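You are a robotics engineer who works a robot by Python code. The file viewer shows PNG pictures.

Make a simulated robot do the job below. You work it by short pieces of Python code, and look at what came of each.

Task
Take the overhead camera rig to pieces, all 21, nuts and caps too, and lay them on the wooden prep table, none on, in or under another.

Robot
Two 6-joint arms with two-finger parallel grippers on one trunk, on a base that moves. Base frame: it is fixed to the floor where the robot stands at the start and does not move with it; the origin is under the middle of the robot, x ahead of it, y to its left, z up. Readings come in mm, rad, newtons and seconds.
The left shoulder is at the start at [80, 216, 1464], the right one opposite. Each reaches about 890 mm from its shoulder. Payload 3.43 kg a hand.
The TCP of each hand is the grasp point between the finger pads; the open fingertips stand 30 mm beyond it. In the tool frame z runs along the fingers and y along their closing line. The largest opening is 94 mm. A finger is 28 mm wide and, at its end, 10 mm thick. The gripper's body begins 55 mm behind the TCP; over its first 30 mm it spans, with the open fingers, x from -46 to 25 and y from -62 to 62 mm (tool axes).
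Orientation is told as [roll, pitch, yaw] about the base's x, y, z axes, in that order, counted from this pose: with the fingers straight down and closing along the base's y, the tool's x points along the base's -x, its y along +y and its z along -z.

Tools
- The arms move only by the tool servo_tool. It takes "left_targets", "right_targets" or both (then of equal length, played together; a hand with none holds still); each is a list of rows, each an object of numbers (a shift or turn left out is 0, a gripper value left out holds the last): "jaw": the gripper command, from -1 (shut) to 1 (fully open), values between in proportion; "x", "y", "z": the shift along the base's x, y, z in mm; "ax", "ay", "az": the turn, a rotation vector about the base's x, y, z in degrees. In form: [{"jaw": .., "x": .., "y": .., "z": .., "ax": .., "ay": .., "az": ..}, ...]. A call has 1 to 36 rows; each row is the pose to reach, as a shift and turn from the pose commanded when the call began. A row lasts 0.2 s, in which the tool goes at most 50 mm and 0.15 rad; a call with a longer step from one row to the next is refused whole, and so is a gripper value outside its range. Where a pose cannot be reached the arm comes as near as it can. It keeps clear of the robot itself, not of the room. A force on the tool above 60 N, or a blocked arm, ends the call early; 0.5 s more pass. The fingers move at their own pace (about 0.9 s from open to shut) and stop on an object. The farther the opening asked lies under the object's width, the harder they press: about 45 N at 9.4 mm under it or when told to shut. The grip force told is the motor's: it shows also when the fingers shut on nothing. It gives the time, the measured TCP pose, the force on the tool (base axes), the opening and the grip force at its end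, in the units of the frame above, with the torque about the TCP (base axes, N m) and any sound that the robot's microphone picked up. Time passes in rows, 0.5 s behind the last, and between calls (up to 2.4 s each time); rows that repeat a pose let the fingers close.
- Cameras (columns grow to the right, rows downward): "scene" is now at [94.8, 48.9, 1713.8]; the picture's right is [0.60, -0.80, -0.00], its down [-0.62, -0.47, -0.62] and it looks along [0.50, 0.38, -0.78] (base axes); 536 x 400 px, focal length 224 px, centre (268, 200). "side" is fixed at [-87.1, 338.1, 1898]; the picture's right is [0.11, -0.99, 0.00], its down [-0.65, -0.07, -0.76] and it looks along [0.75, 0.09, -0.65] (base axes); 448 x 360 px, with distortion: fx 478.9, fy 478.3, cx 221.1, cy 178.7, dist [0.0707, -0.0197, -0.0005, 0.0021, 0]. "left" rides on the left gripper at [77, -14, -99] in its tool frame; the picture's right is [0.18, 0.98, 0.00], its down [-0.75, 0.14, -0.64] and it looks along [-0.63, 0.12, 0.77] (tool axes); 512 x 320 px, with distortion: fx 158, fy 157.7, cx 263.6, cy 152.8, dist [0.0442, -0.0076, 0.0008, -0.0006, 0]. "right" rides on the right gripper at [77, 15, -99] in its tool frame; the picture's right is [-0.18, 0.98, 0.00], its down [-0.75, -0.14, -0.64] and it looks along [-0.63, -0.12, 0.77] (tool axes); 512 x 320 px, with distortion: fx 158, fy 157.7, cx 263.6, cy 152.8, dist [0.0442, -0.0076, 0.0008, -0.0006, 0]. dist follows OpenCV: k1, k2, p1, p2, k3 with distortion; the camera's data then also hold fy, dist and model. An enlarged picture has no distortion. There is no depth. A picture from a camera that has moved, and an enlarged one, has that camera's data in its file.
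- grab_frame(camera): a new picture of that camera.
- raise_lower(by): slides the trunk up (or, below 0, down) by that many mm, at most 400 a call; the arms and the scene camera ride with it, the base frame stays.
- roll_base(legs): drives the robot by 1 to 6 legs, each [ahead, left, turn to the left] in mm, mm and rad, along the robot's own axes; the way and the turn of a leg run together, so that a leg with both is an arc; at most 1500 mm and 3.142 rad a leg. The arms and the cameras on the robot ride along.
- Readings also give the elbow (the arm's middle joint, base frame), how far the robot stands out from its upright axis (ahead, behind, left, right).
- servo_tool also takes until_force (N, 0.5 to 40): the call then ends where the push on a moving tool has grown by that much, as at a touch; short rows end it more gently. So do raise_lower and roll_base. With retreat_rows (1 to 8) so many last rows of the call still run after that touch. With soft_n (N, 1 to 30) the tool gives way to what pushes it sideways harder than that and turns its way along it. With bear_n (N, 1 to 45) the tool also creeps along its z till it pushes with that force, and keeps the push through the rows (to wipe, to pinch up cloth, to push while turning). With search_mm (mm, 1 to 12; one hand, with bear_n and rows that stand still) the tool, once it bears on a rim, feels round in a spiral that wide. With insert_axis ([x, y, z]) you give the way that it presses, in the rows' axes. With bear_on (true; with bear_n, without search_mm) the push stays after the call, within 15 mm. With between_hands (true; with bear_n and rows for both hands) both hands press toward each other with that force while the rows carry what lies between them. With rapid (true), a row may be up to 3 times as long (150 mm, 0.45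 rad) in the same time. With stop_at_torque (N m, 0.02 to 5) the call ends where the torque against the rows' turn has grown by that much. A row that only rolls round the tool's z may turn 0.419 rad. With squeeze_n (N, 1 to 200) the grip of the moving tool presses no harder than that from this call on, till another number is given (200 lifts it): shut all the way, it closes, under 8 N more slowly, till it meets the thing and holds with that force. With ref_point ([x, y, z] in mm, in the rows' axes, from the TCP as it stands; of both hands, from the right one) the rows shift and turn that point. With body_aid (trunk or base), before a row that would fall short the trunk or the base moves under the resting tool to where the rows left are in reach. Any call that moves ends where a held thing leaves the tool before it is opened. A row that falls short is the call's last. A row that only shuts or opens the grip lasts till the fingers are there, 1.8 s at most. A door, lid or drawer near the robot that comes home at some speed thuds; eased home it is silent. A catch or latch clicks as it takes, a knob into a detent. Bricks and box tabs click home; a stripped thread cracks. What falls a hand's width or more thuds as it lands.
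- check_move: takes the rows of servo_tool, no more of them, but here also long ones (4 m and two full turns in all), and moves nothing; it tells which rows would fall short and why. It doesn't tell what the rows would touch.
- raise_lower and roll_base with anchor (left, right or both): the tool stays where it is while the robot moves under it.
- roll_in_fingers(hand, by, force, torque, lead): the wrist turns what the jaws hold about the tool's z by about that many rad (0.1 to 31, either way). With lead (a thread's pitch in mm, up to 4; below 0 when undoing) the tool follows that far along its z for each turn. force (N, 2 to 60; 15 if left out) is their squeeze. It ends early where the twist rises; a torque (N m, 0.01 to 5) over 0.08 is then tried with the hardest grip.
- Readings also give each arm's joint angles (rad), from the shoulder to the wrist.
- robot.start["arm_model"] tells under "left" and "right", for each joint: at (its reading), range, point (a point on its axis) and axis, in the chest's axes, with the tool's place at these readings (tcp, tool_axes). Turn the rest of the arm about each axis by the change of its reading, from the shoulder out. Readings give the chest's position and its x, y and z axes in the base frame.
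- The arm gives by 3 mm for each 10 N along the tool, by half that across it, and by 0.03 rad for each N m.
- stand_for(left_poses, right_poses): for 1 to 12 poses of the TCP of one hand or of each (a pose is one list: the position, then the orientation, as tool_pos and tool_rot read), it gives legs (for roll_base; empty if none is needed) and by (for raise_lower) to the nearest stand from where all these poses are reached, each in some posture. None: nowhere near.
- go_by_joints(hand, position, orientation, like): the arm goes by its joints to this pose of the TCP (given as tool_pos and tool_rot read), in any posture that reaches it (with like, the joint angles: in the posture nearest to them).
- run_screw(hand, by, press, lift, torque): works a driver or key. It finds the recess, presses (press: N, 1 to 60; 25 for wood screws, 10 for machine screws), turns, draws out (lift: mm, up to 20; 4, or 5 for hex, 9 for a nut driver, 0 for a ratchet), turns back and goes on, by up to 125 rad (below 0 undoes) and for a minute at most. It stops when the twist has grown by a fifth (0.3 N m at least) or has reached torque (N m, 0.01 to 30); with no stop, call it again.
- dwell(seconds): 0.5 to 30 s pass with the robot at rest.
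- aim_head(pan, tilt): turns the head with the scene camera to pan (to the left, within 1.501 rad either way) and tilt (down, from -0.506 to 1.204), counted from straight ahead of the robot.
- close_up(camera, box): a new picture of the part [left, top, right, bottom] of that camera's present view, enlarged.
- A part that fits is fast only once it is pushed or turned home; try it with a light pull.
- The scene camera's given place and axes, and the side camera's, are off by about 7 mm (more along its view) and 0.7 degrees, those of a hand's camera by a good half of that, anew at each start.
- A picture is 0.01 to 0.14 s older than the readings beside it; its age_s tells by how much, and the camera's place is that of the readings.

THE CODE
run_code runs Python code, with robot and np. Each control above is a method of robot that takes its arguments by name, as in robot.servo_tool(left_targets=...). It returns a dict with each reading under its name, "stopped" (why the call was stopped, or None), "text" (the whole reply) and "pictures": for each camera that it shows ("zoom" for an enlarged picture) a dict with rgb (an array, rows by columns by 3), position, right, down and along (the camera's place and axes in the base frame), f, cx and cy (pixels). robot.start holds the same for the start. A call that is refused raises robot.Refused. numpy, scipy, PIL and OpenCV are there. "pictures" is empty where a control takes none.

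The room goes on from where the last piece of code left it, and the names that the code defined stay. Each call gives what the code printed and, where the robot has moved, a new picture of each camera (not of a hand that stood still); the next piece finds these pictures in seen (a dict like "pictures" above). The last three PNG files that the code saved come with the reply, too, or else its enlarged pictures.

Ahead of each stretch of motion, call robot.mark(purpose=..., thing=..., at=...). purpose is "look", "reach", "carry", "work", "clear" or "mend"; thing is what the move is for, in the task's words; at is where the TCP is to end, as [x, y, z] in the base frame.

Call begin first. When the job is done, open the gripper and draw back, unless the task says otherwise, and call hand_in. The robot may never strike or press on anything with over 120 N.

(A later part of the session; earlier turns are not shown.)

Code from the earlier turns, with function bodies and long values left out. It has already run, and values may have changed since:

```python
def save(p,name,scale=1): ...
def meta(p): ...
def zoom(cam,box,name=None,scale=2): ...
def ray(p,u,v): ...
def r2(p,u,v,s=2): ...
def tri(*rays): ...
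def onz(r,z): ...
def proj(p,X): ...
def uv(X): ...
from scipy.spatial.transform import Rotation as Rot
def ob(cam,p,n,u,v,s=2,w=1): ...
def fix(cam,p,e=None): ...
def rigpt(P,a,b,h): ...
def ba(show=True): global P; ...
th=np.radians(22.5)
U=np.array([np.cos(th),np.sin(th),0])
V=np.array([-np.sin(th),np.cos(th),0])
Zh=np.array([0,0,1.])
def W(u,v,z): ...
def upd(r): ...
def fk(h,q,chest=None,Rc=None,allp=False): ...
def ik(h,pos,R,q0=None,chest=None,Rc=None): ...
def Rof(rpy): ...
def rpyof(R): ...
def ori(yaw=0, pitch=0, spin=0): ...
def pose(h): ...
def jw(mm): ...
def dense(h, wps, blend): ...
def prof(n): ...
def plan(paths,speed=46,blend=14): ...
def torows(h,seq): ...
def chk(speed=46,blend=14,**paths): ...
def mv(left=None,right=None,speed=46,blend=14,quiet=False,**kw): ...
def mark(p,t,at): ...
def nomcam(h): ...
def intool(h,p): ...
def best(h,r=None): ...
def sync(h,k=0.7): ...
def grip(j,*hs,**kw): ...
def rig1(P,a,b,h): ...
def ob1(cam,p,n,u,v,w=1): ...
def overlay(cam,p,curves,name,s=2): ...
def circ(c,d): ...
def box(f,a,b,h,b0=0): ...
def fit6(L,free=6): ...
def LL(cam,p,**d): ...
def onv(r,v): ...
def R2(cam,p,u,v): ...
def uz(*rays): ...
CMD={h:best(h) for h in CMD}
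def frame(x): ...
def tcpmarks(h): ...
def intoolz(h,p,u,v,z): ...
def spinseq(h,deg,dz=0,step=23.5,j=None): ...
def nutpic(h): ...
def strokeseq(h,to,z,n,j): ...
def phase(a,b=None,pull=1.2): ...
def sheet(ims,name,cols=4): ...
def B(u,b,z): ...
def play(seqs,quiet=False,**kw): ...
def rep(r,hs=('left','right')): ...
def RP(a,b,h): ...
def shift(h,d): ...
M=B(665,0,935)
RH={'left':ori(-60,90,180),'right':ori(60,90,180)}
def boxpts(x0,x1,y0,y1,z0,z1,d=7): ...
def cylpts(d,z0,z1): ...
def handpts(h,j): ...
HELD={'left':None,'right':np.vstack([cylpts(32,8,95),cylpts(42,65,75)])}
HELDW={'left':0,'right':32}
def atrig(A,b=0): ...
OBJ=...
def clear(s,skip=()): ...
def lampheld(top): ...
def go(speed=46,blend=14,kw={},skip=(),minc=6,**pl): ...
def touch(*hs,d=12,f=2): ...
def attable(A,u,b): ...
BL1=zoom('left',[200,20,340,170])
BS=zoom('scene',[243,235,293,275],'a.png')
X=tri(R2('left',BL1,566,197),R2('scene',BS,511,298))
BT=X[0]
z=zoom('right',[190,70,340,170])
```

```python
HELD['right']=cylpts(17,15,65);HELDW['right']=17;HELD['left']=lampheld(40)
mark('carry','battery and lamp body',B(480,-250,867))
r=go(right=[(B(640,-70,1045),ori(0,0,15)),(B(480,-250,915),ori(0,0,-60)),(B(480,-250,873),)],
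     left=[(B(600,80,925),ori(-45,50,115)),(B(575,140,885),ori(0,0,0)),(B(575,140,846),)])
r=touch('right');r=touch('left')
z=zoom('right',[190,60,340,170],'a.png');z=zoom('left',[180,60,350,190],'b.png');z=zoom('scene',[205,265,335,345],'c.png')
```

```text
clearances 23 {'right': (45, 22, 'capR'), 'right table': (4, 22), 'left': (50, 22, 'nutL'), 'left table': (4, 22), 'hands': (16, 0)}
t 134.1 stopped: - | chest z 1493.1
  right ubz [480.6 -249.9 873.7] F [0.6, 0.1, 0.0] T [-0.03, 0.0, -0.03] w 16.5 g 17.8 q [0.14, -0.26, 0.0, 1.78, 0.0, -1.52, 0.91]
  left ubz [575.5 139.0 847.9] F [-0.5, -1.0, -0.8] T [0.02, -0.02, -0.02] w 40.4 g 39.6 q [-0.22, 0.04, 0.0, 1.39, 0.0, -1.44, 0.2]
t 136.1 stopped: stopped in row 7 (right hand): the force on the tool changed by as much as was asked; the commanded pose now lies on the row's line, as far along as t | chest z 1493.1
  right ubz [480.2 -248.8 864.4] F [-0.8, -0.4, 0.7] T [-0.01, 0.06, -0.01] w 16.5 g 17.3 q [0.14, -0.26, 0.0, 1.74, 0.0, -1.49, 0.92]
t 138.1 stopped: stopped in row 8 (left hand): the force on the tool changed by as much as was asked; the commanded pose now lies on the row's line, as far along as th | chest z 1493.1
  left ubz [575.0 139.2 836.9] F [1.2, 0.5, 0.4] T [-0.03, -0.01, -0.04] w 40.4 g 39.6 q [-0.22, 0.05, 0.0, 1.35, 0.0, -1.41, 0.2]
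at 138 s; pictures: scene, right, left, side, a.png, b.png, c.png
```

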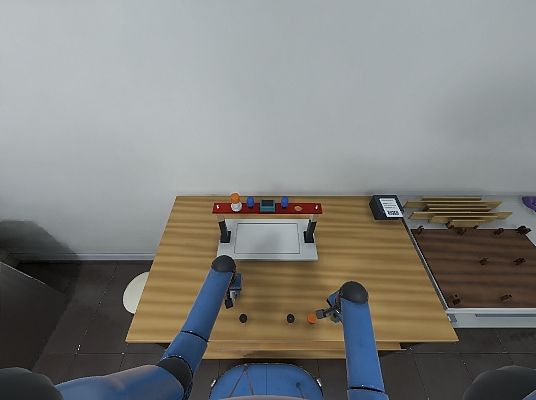

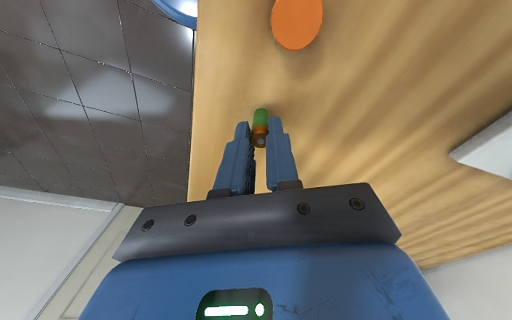

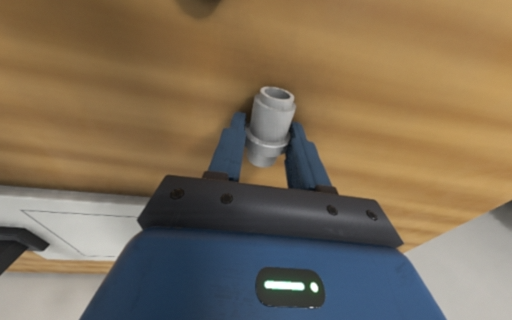

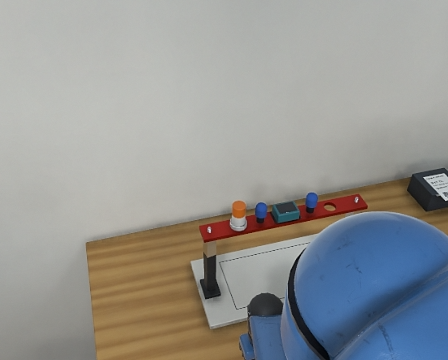

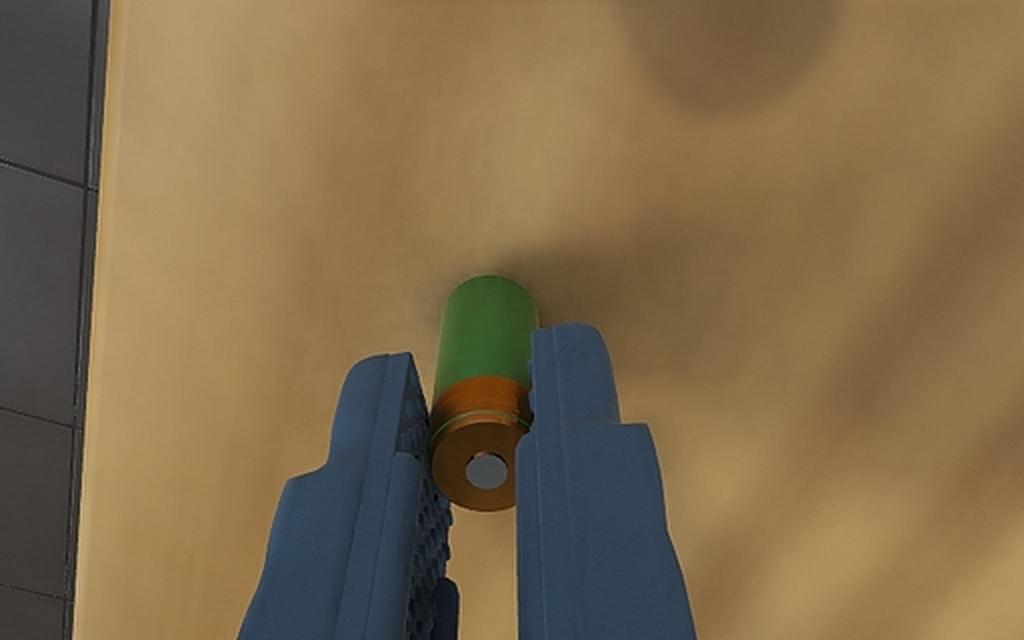

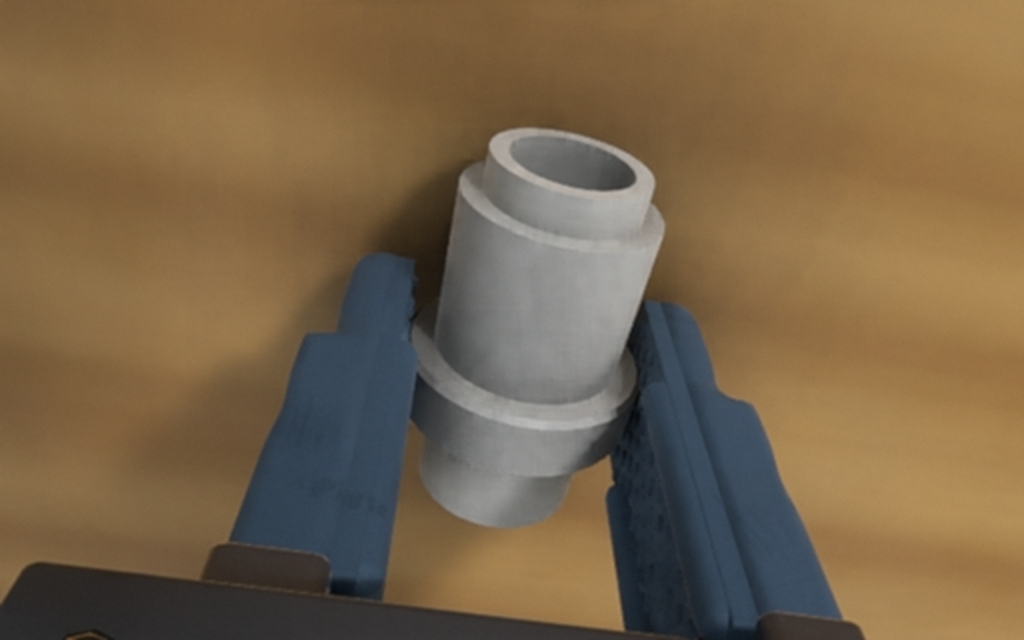

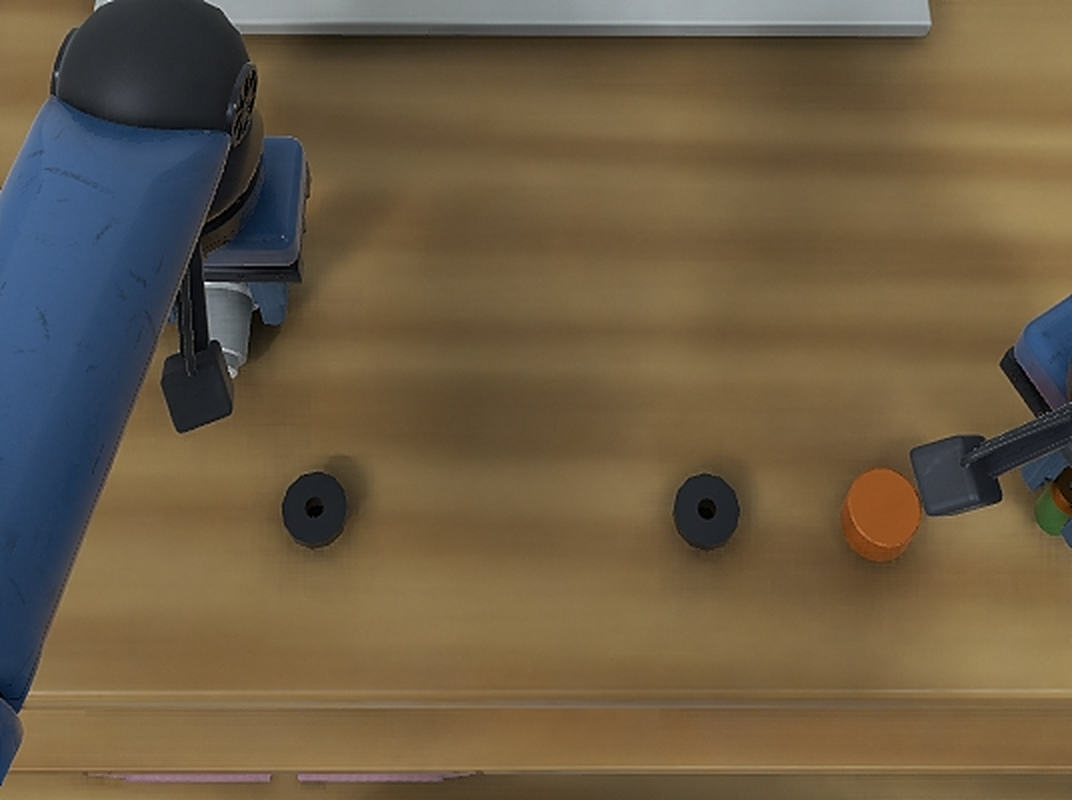

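```python
def rel(**w):
    r=play({h:[(*CMD[h],jw(x))] for h,x in w.items()},quiet=True)
    for h in w: HELD[h]=None;HELDW[h]=0
    if 'heard' in r: print('heard',r['heard'])
    return r
mark('clear','battery and lamp body',CMD['right'][0]+40*Zh)
r=rel(left=56,right=34)
z=zoom('left',[180,60,350,190],'c.png')
mark('reach','left lamp',RP(0,121,315))
r=go(left=[(CMD['left'][0]+55*Zh,),(B(735,122,1150),ori(0,18,-75),jw(48)),(RP(0,121,352),ori(0,0,-90))],
     right=[(CMD['right'][0]+50*Zh,),(B(520,-200,950),ori(20,25,-100)),(M-80*RH['right'][:,2],RH['right'],jw(62))])
OBJ['batR']=attable(cylpts(17,0,49),480,-249);OBJ['bodyL']=attable(boxpts(-42,25,-21,21,0,42),575,139)
z=zoom('left',[180,70,350,190]);overlay('left',z,tcpmarks('left')+[circ(RP(0,121,306.5),32),circ(RP(0,121,240),41.5)],'a.png')
z=zoom('scene',[185,250,355,350],'b.png')
```

```text
clearances 18 {'left': (15, 15, 'lampL'), 'left table': (16, 0), 'right': (45, 0, 'capR'), 'right table': (44, 0), 'hands': (203, 5)}
t 143.0 stopped: - | chest z 1493.1
  left ubz [823.5 120.6 1157.8] F [0.4, -0.6, 0.1] T [0.02, -0.02, -0.02] w 47.5 g 0.0 q [-0.17, 0.85, 0.0, 1.08, -0.01, -1.94, -1.42]
  right ubz [626.3 -71.8 935.2] F [0.7, -0.3, -0.5] T [0.0, 0.02, 0.0] w 62.6 g 0.0 q [0.11, 0.03, 0.0, 1.0, 1.8, -1.22, 0.98]
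at 143 s; pictures: scene, right, left, side, c.png, a.png, b.png
```

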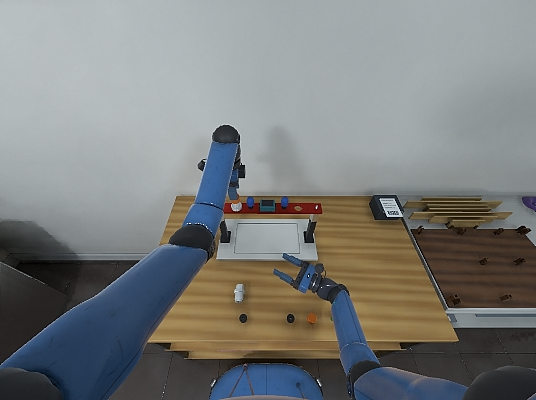

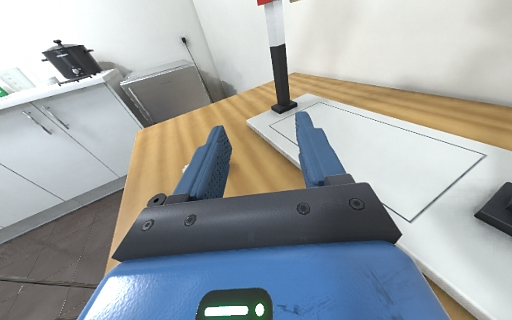

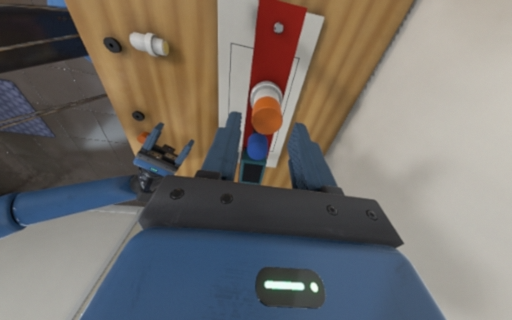

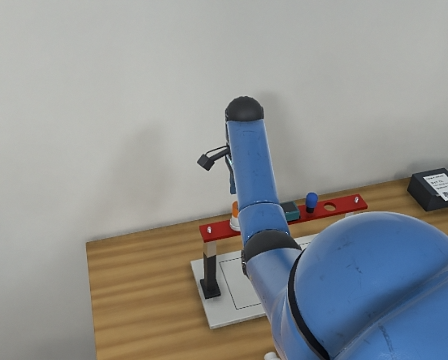

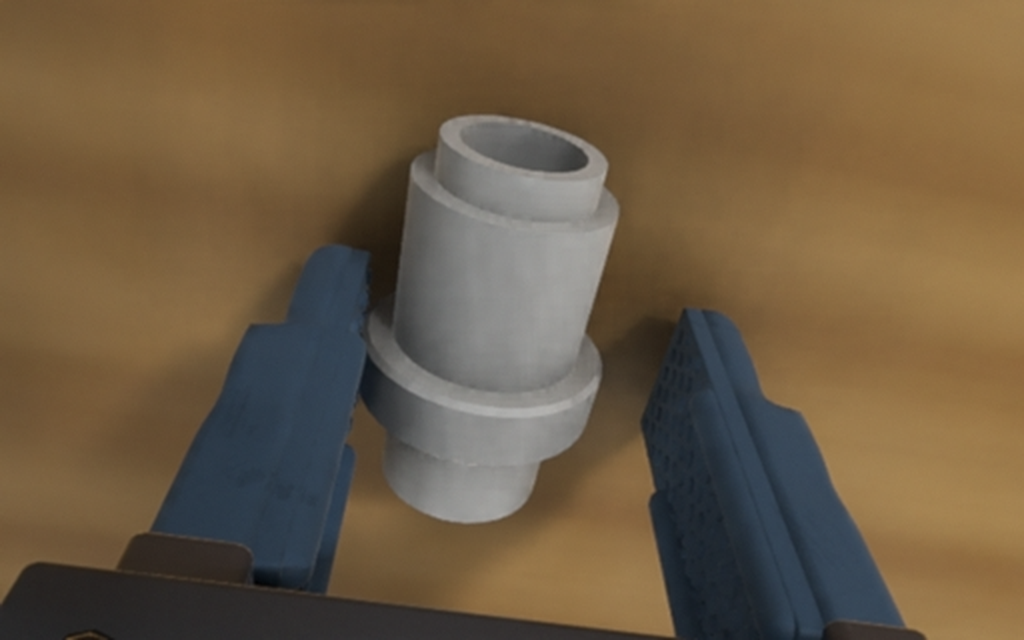

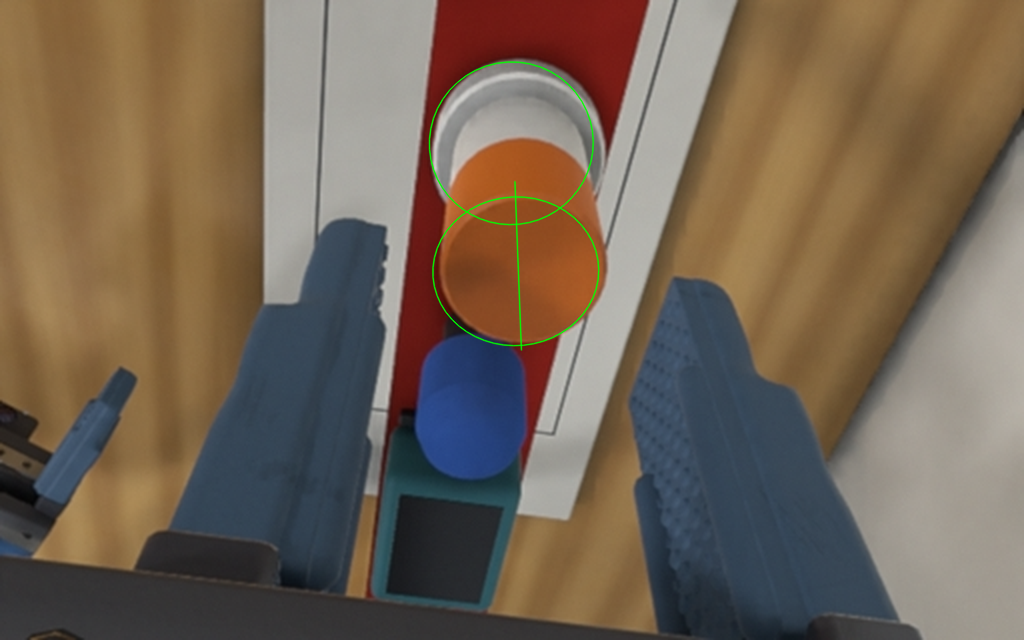

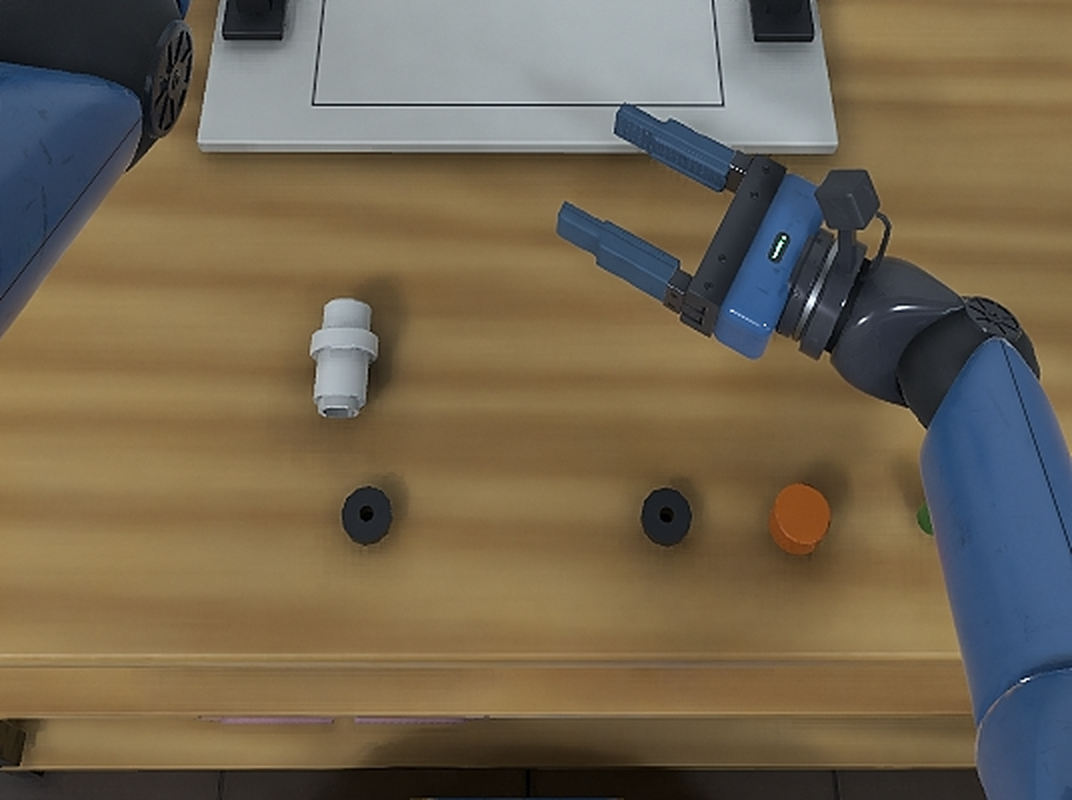

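```python
shift('left',1.0*U)
r=go(speed=20,left=[(RP(0,121,314.5),)],skip=['lampL'],kw=dict(quiet=True))
r=grip(-1,'left',squeeze_n=35)
OBJ.pop('lampL');HELD['left']=np.vstack([cylpts(32,8,95),cylpts(42,65,75)]);HELDW['left']=32
mark('carry','left lamp',M+72*Zh)
r=mv(left=[(CMD['left'][0]+26*Zh,)],speed=6,until_force=5)
assert not r['stopped'] and r['left_wrist_force'][2]>-2.3
r=go(left=[(CMD['left'][0]+16*Zh,),(B(750,122,1150),ori(0,14,-90)),(M+72*Zh,ori(0,0,-90))],minc=4)
zr=zoom('right',[170,70,360,200],'a.png');z=zoom('scene',[185,200,385,350],'b.png')
```

```text
clearances 4 {'left': (33, 1, 'micL'), 'left table': (286, 3), 'hands': (249, 3)}
t 145.5 stopped: - | chest z 1493.1
  left ubz [825.4 120.7 1120.0] F [0.6, -0.4, 0.9] T [-0.01, 0.0, 0.0] w 31.7 g 31.3 q [-0.17, 0.83, 0.0, 1.0, -0.01, -1.84, -1.42]
  >> ['left_mean force: [0.08, 0.0, 0.4]', 'right_mean force: [-0.03, 0.2, -0.2]']
t 147.2 stopped: - | chest z 1493.1
  left ubz [825.7 121.4 1146.8] F [-0.5, -0.5, -1.5] T [0.04, -0.01, -0.02] w 31.3 g 30.5 q [-0.17, 0.85, 0.0, 1.06, -0.01, -1.91, -1.42]
clearances 8 {'left': (16, 1, 'beam'), 'left table': (108, 7), 'hands': (38, 7)}
t 149.3 stopped: - | chest z 1493.1
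  left ubz [667.3 -1.7 1004.8] F [0.1, 0.3, -1.9] T [-0.01, 0.0, 0.02] w 31.3 g 30.9 q [-0.47, 0.4, 0.0, 1.4, -0.01, -1.8, -1.12]
at 149 s; pictures: scene, right, left, side, a.png, b.png
```

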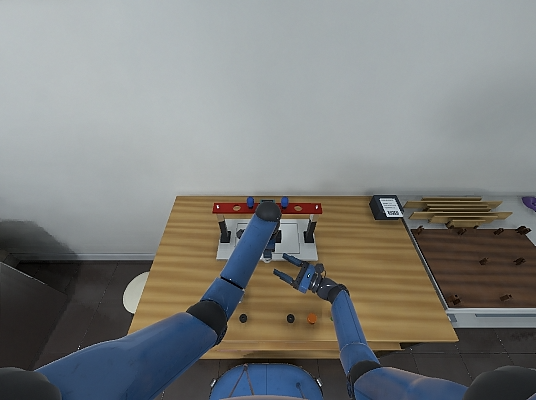

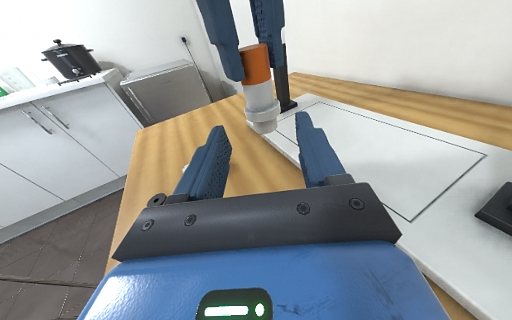

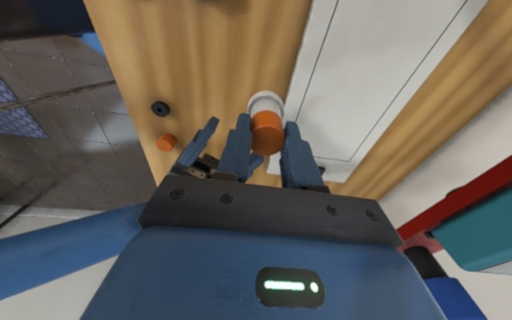

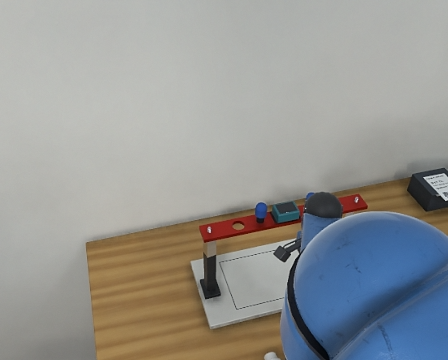

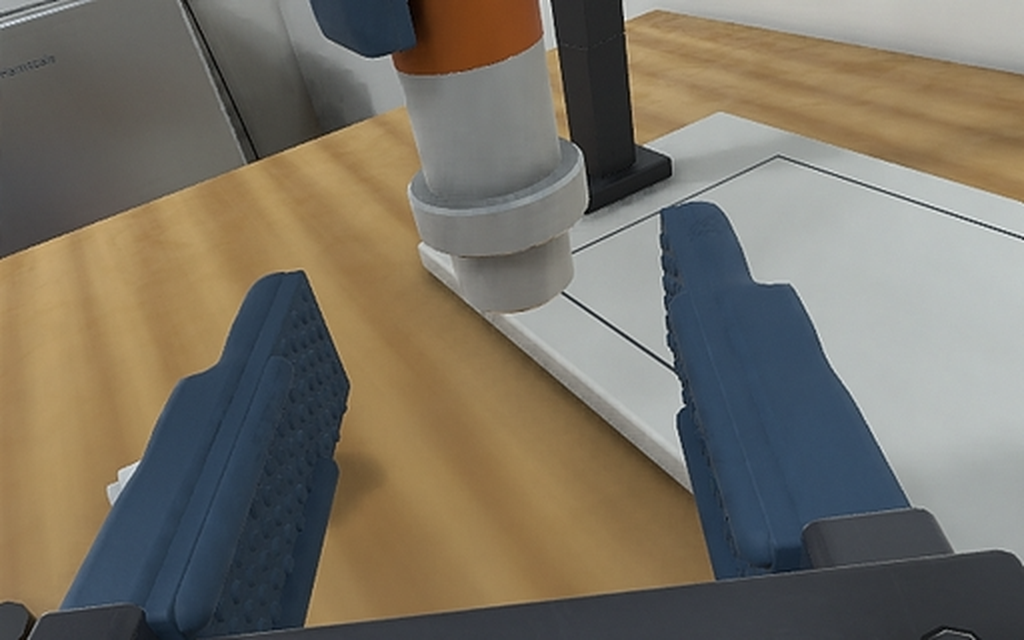

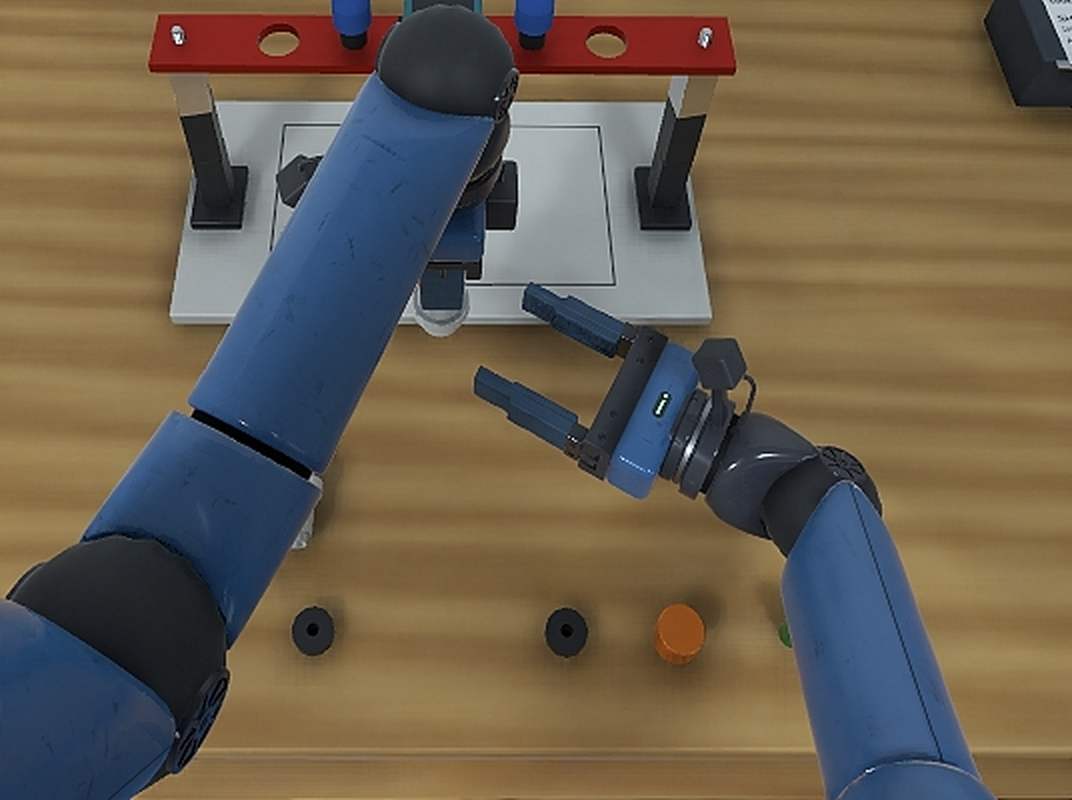

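```python
t,R=best('left');tr,_=best('right');off=tr-CMD['right'][0];print(uv(t),uv(off))
A=np.array([t[0],t[1],933.5])
mark('reach','left lamp',A-18*RH['right'][:,2])
r=go(speed=25,right=[(A-18*RH['right'][:,2]-.6*off,)],minc=None)
r=grip(-1,'right',squeeze_n=40)
mark('work','orange lamp cap',CMD['left'][0]+35*Zh)
r=play({'left':spinseq('left',120,3.0)},stop_at_torque=0.7);rep(r,['right'])
z=zoom('right',[200,50,320,170],'a.png')
```

```text
[ 667.3  -46.  1005.4] [ 1.4 -2.3 -0. ]
t 150.8 stopped: - | chest z 1493.1
  right ubz [659.3 -15.7 933.8] F [0.4, 0.4, 0.1] T [-0.01, 0.0, 0.01] w 62.6 g 0.0 q [-0.06, 0.14, 0.0, 0.85, 1.93, -1.09, 0.9]
t 151.9 stopped: - | chest z 1493.1
  right ubz [659.1 -15.9 934.0] F [-0.5, 0.3, -0.1] T [0.0, 0.01, 0.0] w 40.2 g 38.5 q [-0.06, 0.14, 0.0, 0.85, 1.93, -1.09, 0.9]
  >> ['left_mean force: [0.25, 0.35, -0.47]', 'right_mean force: [-0.1, 0.09, -0.04]']
t 153.7 stopped: - | chest z 1493.1
  left ubz [667.6 -1.2 1010.8] F [2.4, 1.1, 0.0] T [0.09, -0.07, -0.03] w 31.1 g 28.9 q [-0.46, 0.4, 0.0, 1.41, 0.0, -1.82, 0.97]
  >> ['heard: pop']
t 153.7 stopped: - | chest z 1493.1
  right ubz [658.0 -15.3 934.6] F [-2.0, -0.9, -0.4] T [0.09, -0.06, 0.06] w 40.2 g 38.1 q [-0.06, 0.14, 0.0, 0.85, 1.93, -1.09, 0.9]
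  >> ['heard: pop']
at 154 s; pictures: scene, right, left, side, a.png
```

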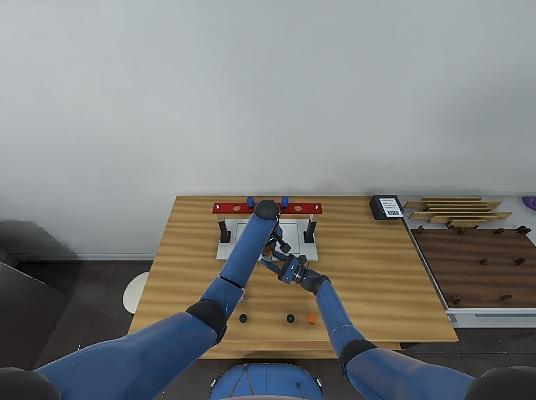

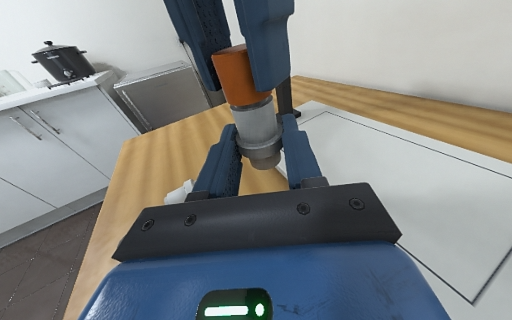

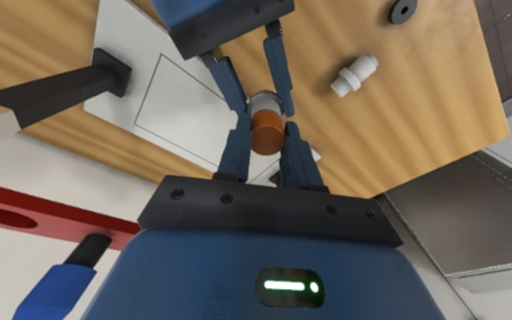

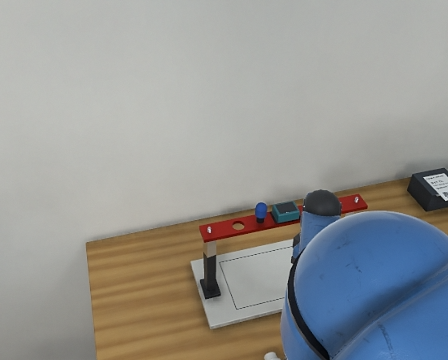

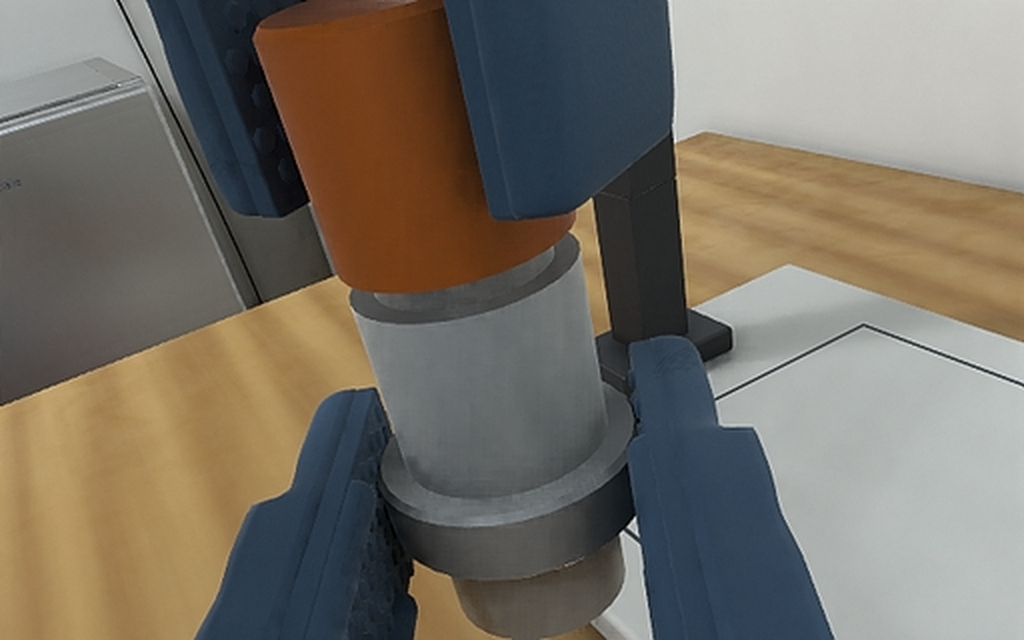

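```python
HELD['left']=cylpts(32,8,35);HELD['right']=lampheld(58);HELDW['right']=41
OBJ['bodyL']=attable(boxpts(-42,25,-21,21,0,42),575,110)
mark('carry','orange lamp cap',B(480,175,837))
r=mv(left=[(CMD['left'][0]+30*Zh+.5*U,)],speed=12)
BR1=zoom('right',[185,20,325,170],'b.png')
r=go(left=[(B(645,65,1042),ori(0,0,25)),(B(480,175,885),ori(0,0,0)),(B(480,175,841),)])
r=touch('left')
BS2=zoom('scene',[243,235,293,275],'a.png')
```

```text
t 154.9 stopped: - | chest z 1493.1
  left ubz [668.2 -0.4 1040.0] F [-0.2, -0.2, -0.4] T [-0.05, 0.0, 0.01] w 31.1 g 28.0 q [-0.46, 0.42, 0.0, 1.48, 0.0, -1.9, 0.97]
clearances 10 {'left': (37, 6, 'bodyL'), 'left table': (2, 9), 'hands': (14, 0)}
t 157.4 stopped: - | chest z 1493.1
  left ubz [482.4 174.2 841.1] F [-0.2, 0.4, -0.6] T [-0.02, -0.02, 0.01] w 31.1 g 29.1 q [-0.16, -0.22, 0.0, 1.64, 0.0, -1.42, 0.15]
t 158.8 stopped: stopped in row 5 (left hand): the force on the tool changed by as much as was asked; the commanded pose now lies on the row's line, as far along as th | chest z 1493.1
  left ubz [482.2 174.9 837.2] F [0.1, 0.8, -0.3] T [-0.01, 0.0, -0.05] w 31.1 g 28.8 q [-0.17, -0.22, 0.0, 1.62, 0.0, -1.41, 0.15]
at 159 s; pictures: scene, right, left, side, b.png, a.png
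```

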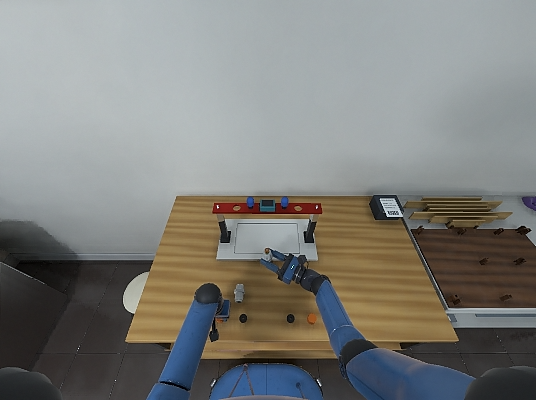

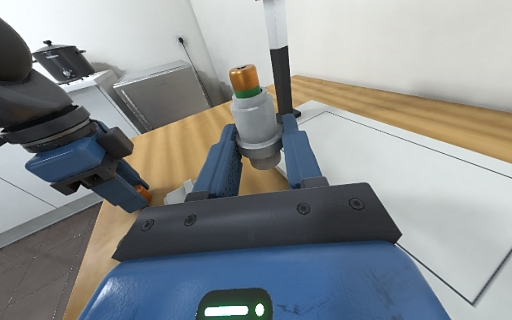

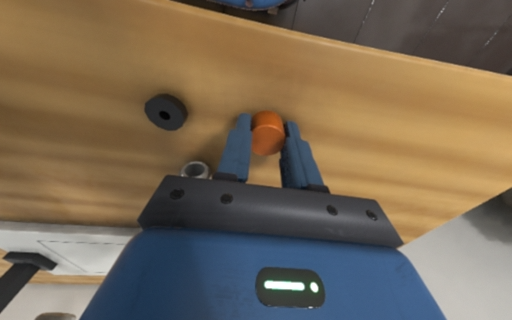

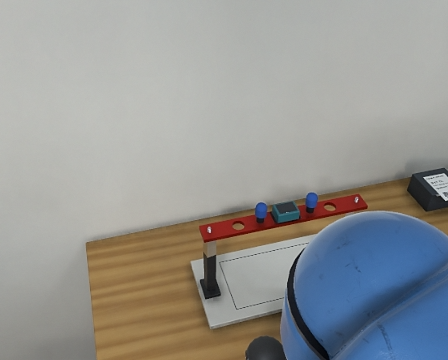

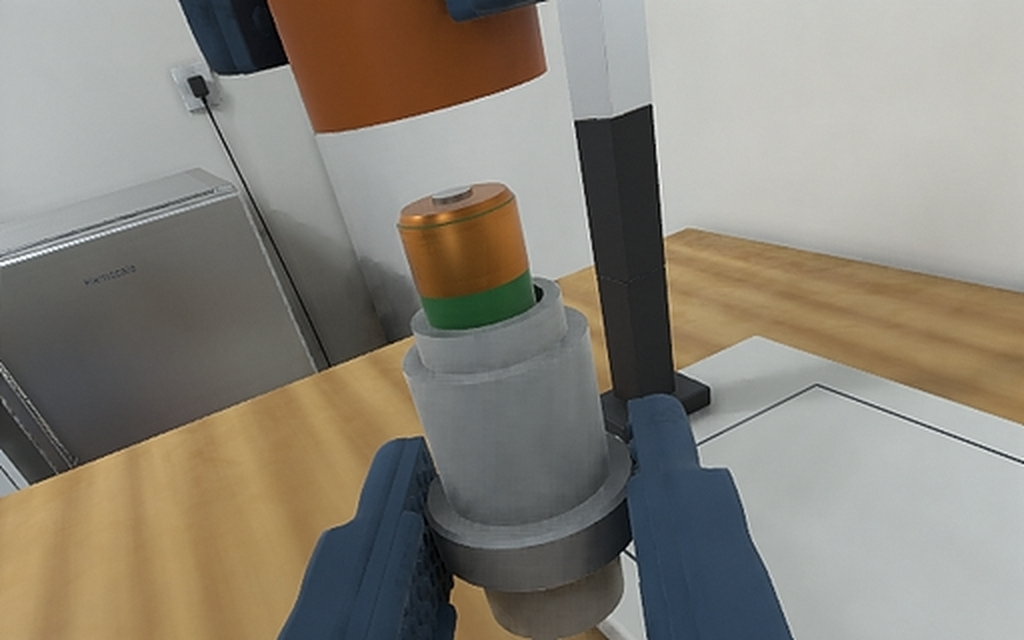

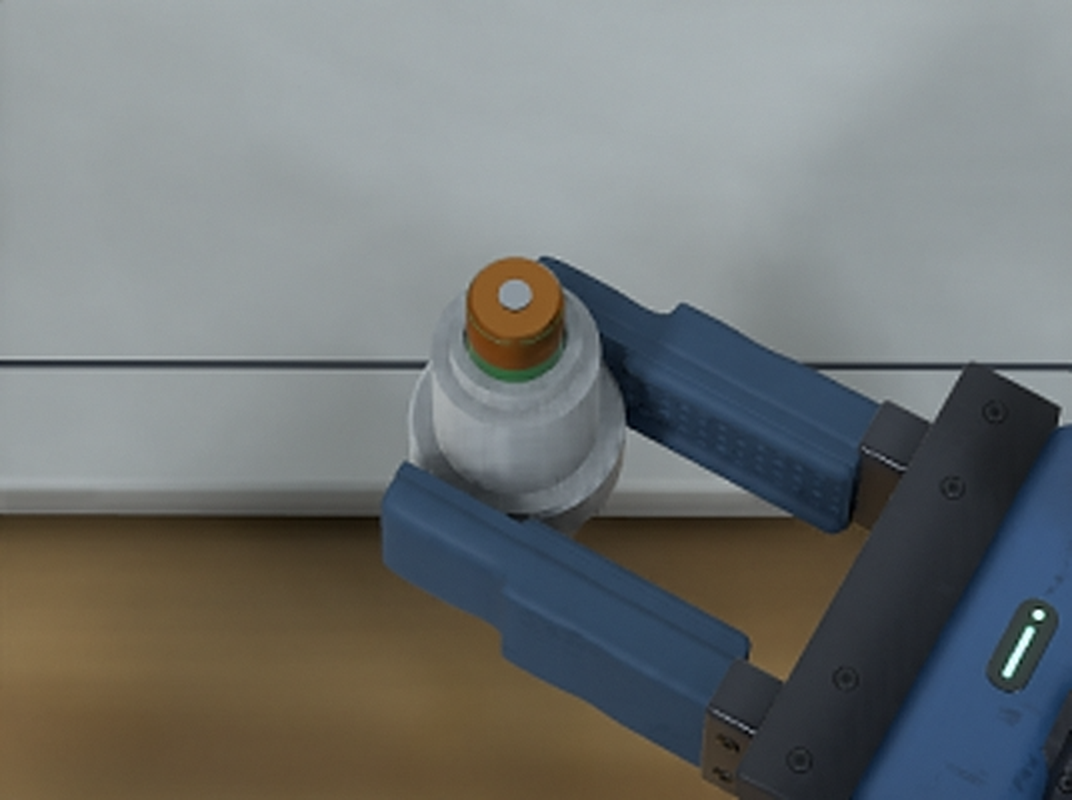

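```python
def ubz(X): return (uv(X)+[0,45.1,0]).round(1).tolist()
X=tri(R2('right',BR1,451,192),R2('scene',BS2,515,295));print('battery top',ubz(X[0]),X[1]);BT=X[0]
mark('clear','orange lamp cap',CMD['left'][0]+40*Zh)
rel(left=44)
mark('reach','battery',BT+15*Zh)
r=go(left=[(CMD['left'][0]+50*Zh,),(BT+60*Zh-25*U+30*V,ori(0,0,-28),jw(36)),(BT+45*Zh,ori(0,0,-30))])
OBJ['capL']=attable(cylpts(32,0,27),482,175)
shift('left',.8*(CMD['left'][0]-best('left')[0]))
z=zoom('left',[190,70,340,170]);overlay('left',z,tcpmarks('left')+[circ(BT,17)],'b.png')
r=go(speed=18,left=[(BT+15*Zh,)],minc=None)
r=grip(-1,'left',squeeze_n=20)
mark('work','battery',CMD['left'][0]+45*Zh)
r=mv(left=[(CMD['left'][0]+45*Zh,)],speed=6,until_force=8)
z=zoom('right',[185,0,325,170],'a.png')
```

```text
battery top [667.8, 0.6, 988.6] [0.8, 0.8]
clearances 10 {'left': (37, 0, 'nutL'), 'left table': (17, 0), 'hands': (12, 9)}
t 162.1 stopped: - | chest z 1493.1
  left ubz [668.8 0.5 1034.3] F [-0.4, 1.4, 0.0] T [-0.01, -0.05, 0.0] w 36.8 g 0.2 q [-0.46, 0.42, 0.0, 1.46, 0.0, -1.88, -0.08]
t 163.1 stopped: - | chest z 1493.1
  left ubz [670.3 2.0 1002.1] F [0.2, 0.1, 0.5] T [0.0, -0.03, 0.03] w 36.8 g 0.0 q [-0.46, 0.4, 0.0, 1.39, 0.0, -1.8, -0.08]
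t 164.2 stopped: - | chest z 1493.1
  left ubz [668.8 -0.9 1003.5] F [-1.8, -0.8, 0.8] T [-0.03, 0.0, -0.05] w 24.2 g 16.6 q [-0.46, 0.41, 0.0, 1.38, 0.0, -1.8, -0.08]
  >> ['left_mean force: [-0.19, -0.84, 0.25]', 'right_mean force: [0.27, 0.82, -0.24]']
t 165.3 stopped: stopped in row 4 (left hand): the held thing left the tool; the commanded pose is now the measured one | chest z 1493.1
  left ubz [669.6 1.2 1017.0] F [-0.1, -0.5, 0.4] T [0.01, -0.04, -0.03] w 17.1 g 15.8 q [-0.45, 0.41, 0.0, 1.42, 0.0, -1.84, -0.08]
at 165 s; pictures: scene, right, left, side, b.png, a.png
```

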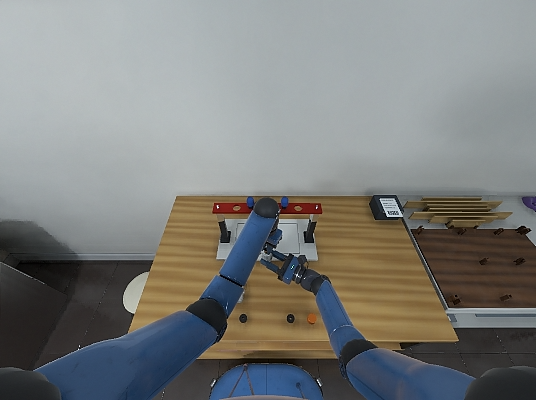

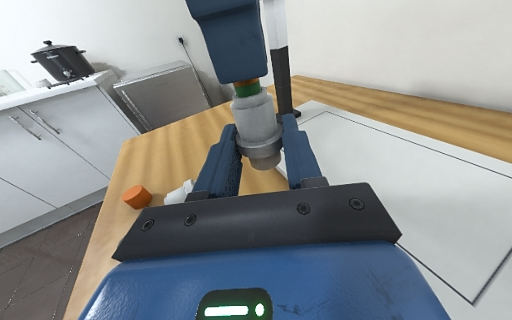

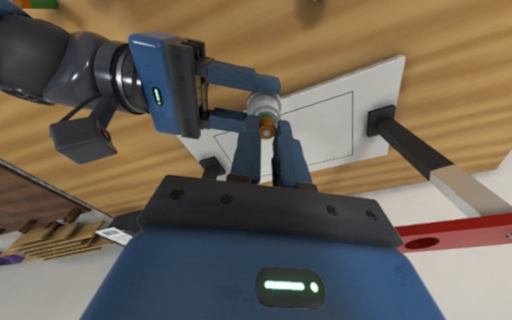

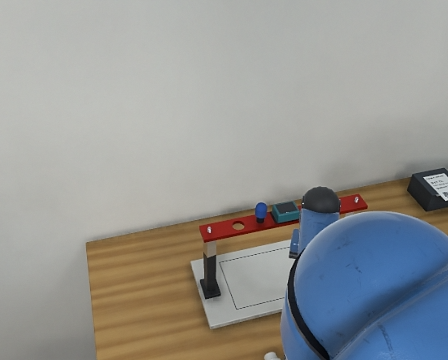

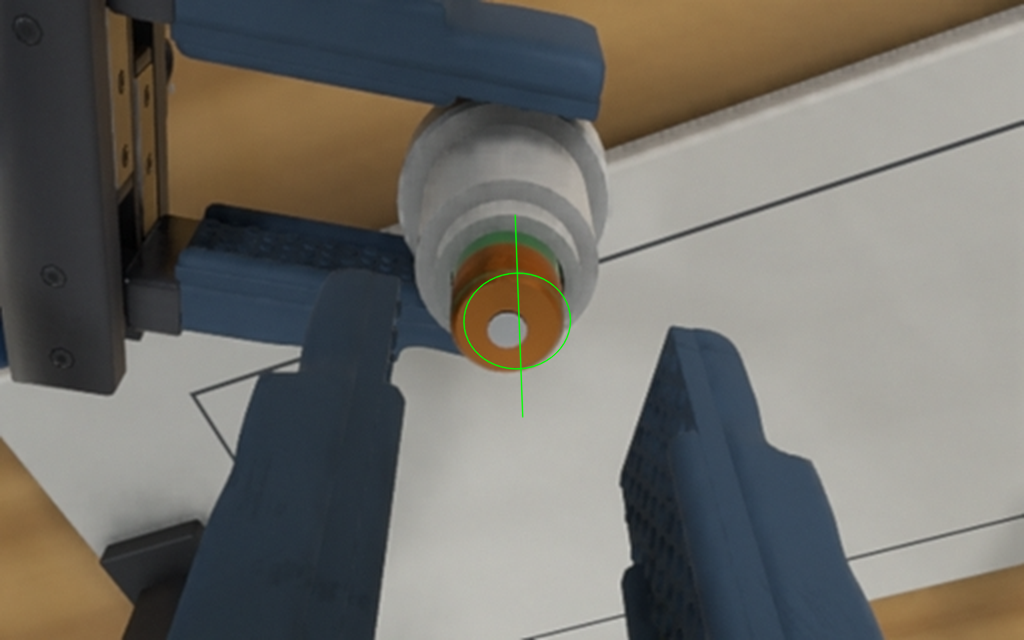

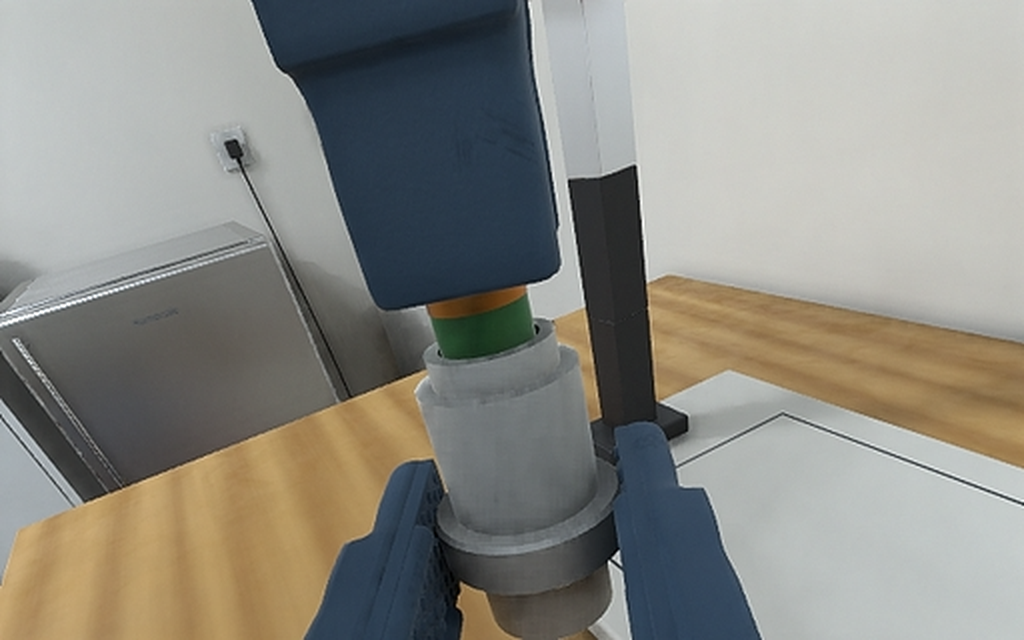

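```python
mark('work','battery',CMD['left'][0]+42*Zh)
r=mv(left=[(CMD['left'][0]+42*Zh,)],speed=6,until_force=8)
z1=zoom('right',[185,0,325,170],'a.png');z2=zoom('left',[190,60,340,170]);overlay('left',z2,tcpmarks('left'),'b.png')
t,R=best('left');overlay('right',z1,[circ(t-a*Zh,17) for a in(45,70)],'a.png')
```

```text
t 167.8 stopped: - | chest z 1493.1
  left ubz [669.0 1.5 1059.7] F [0.2, -0.1, -1.0] T [0.02, 0.02, 0.01] w 16.8 g 18.0 q [-0.45, 0.44, 0.0, 1.51, 0.0, -1.96, -0.08]
at 168 s; pictures: scene, left, side, b.png, a.png
```

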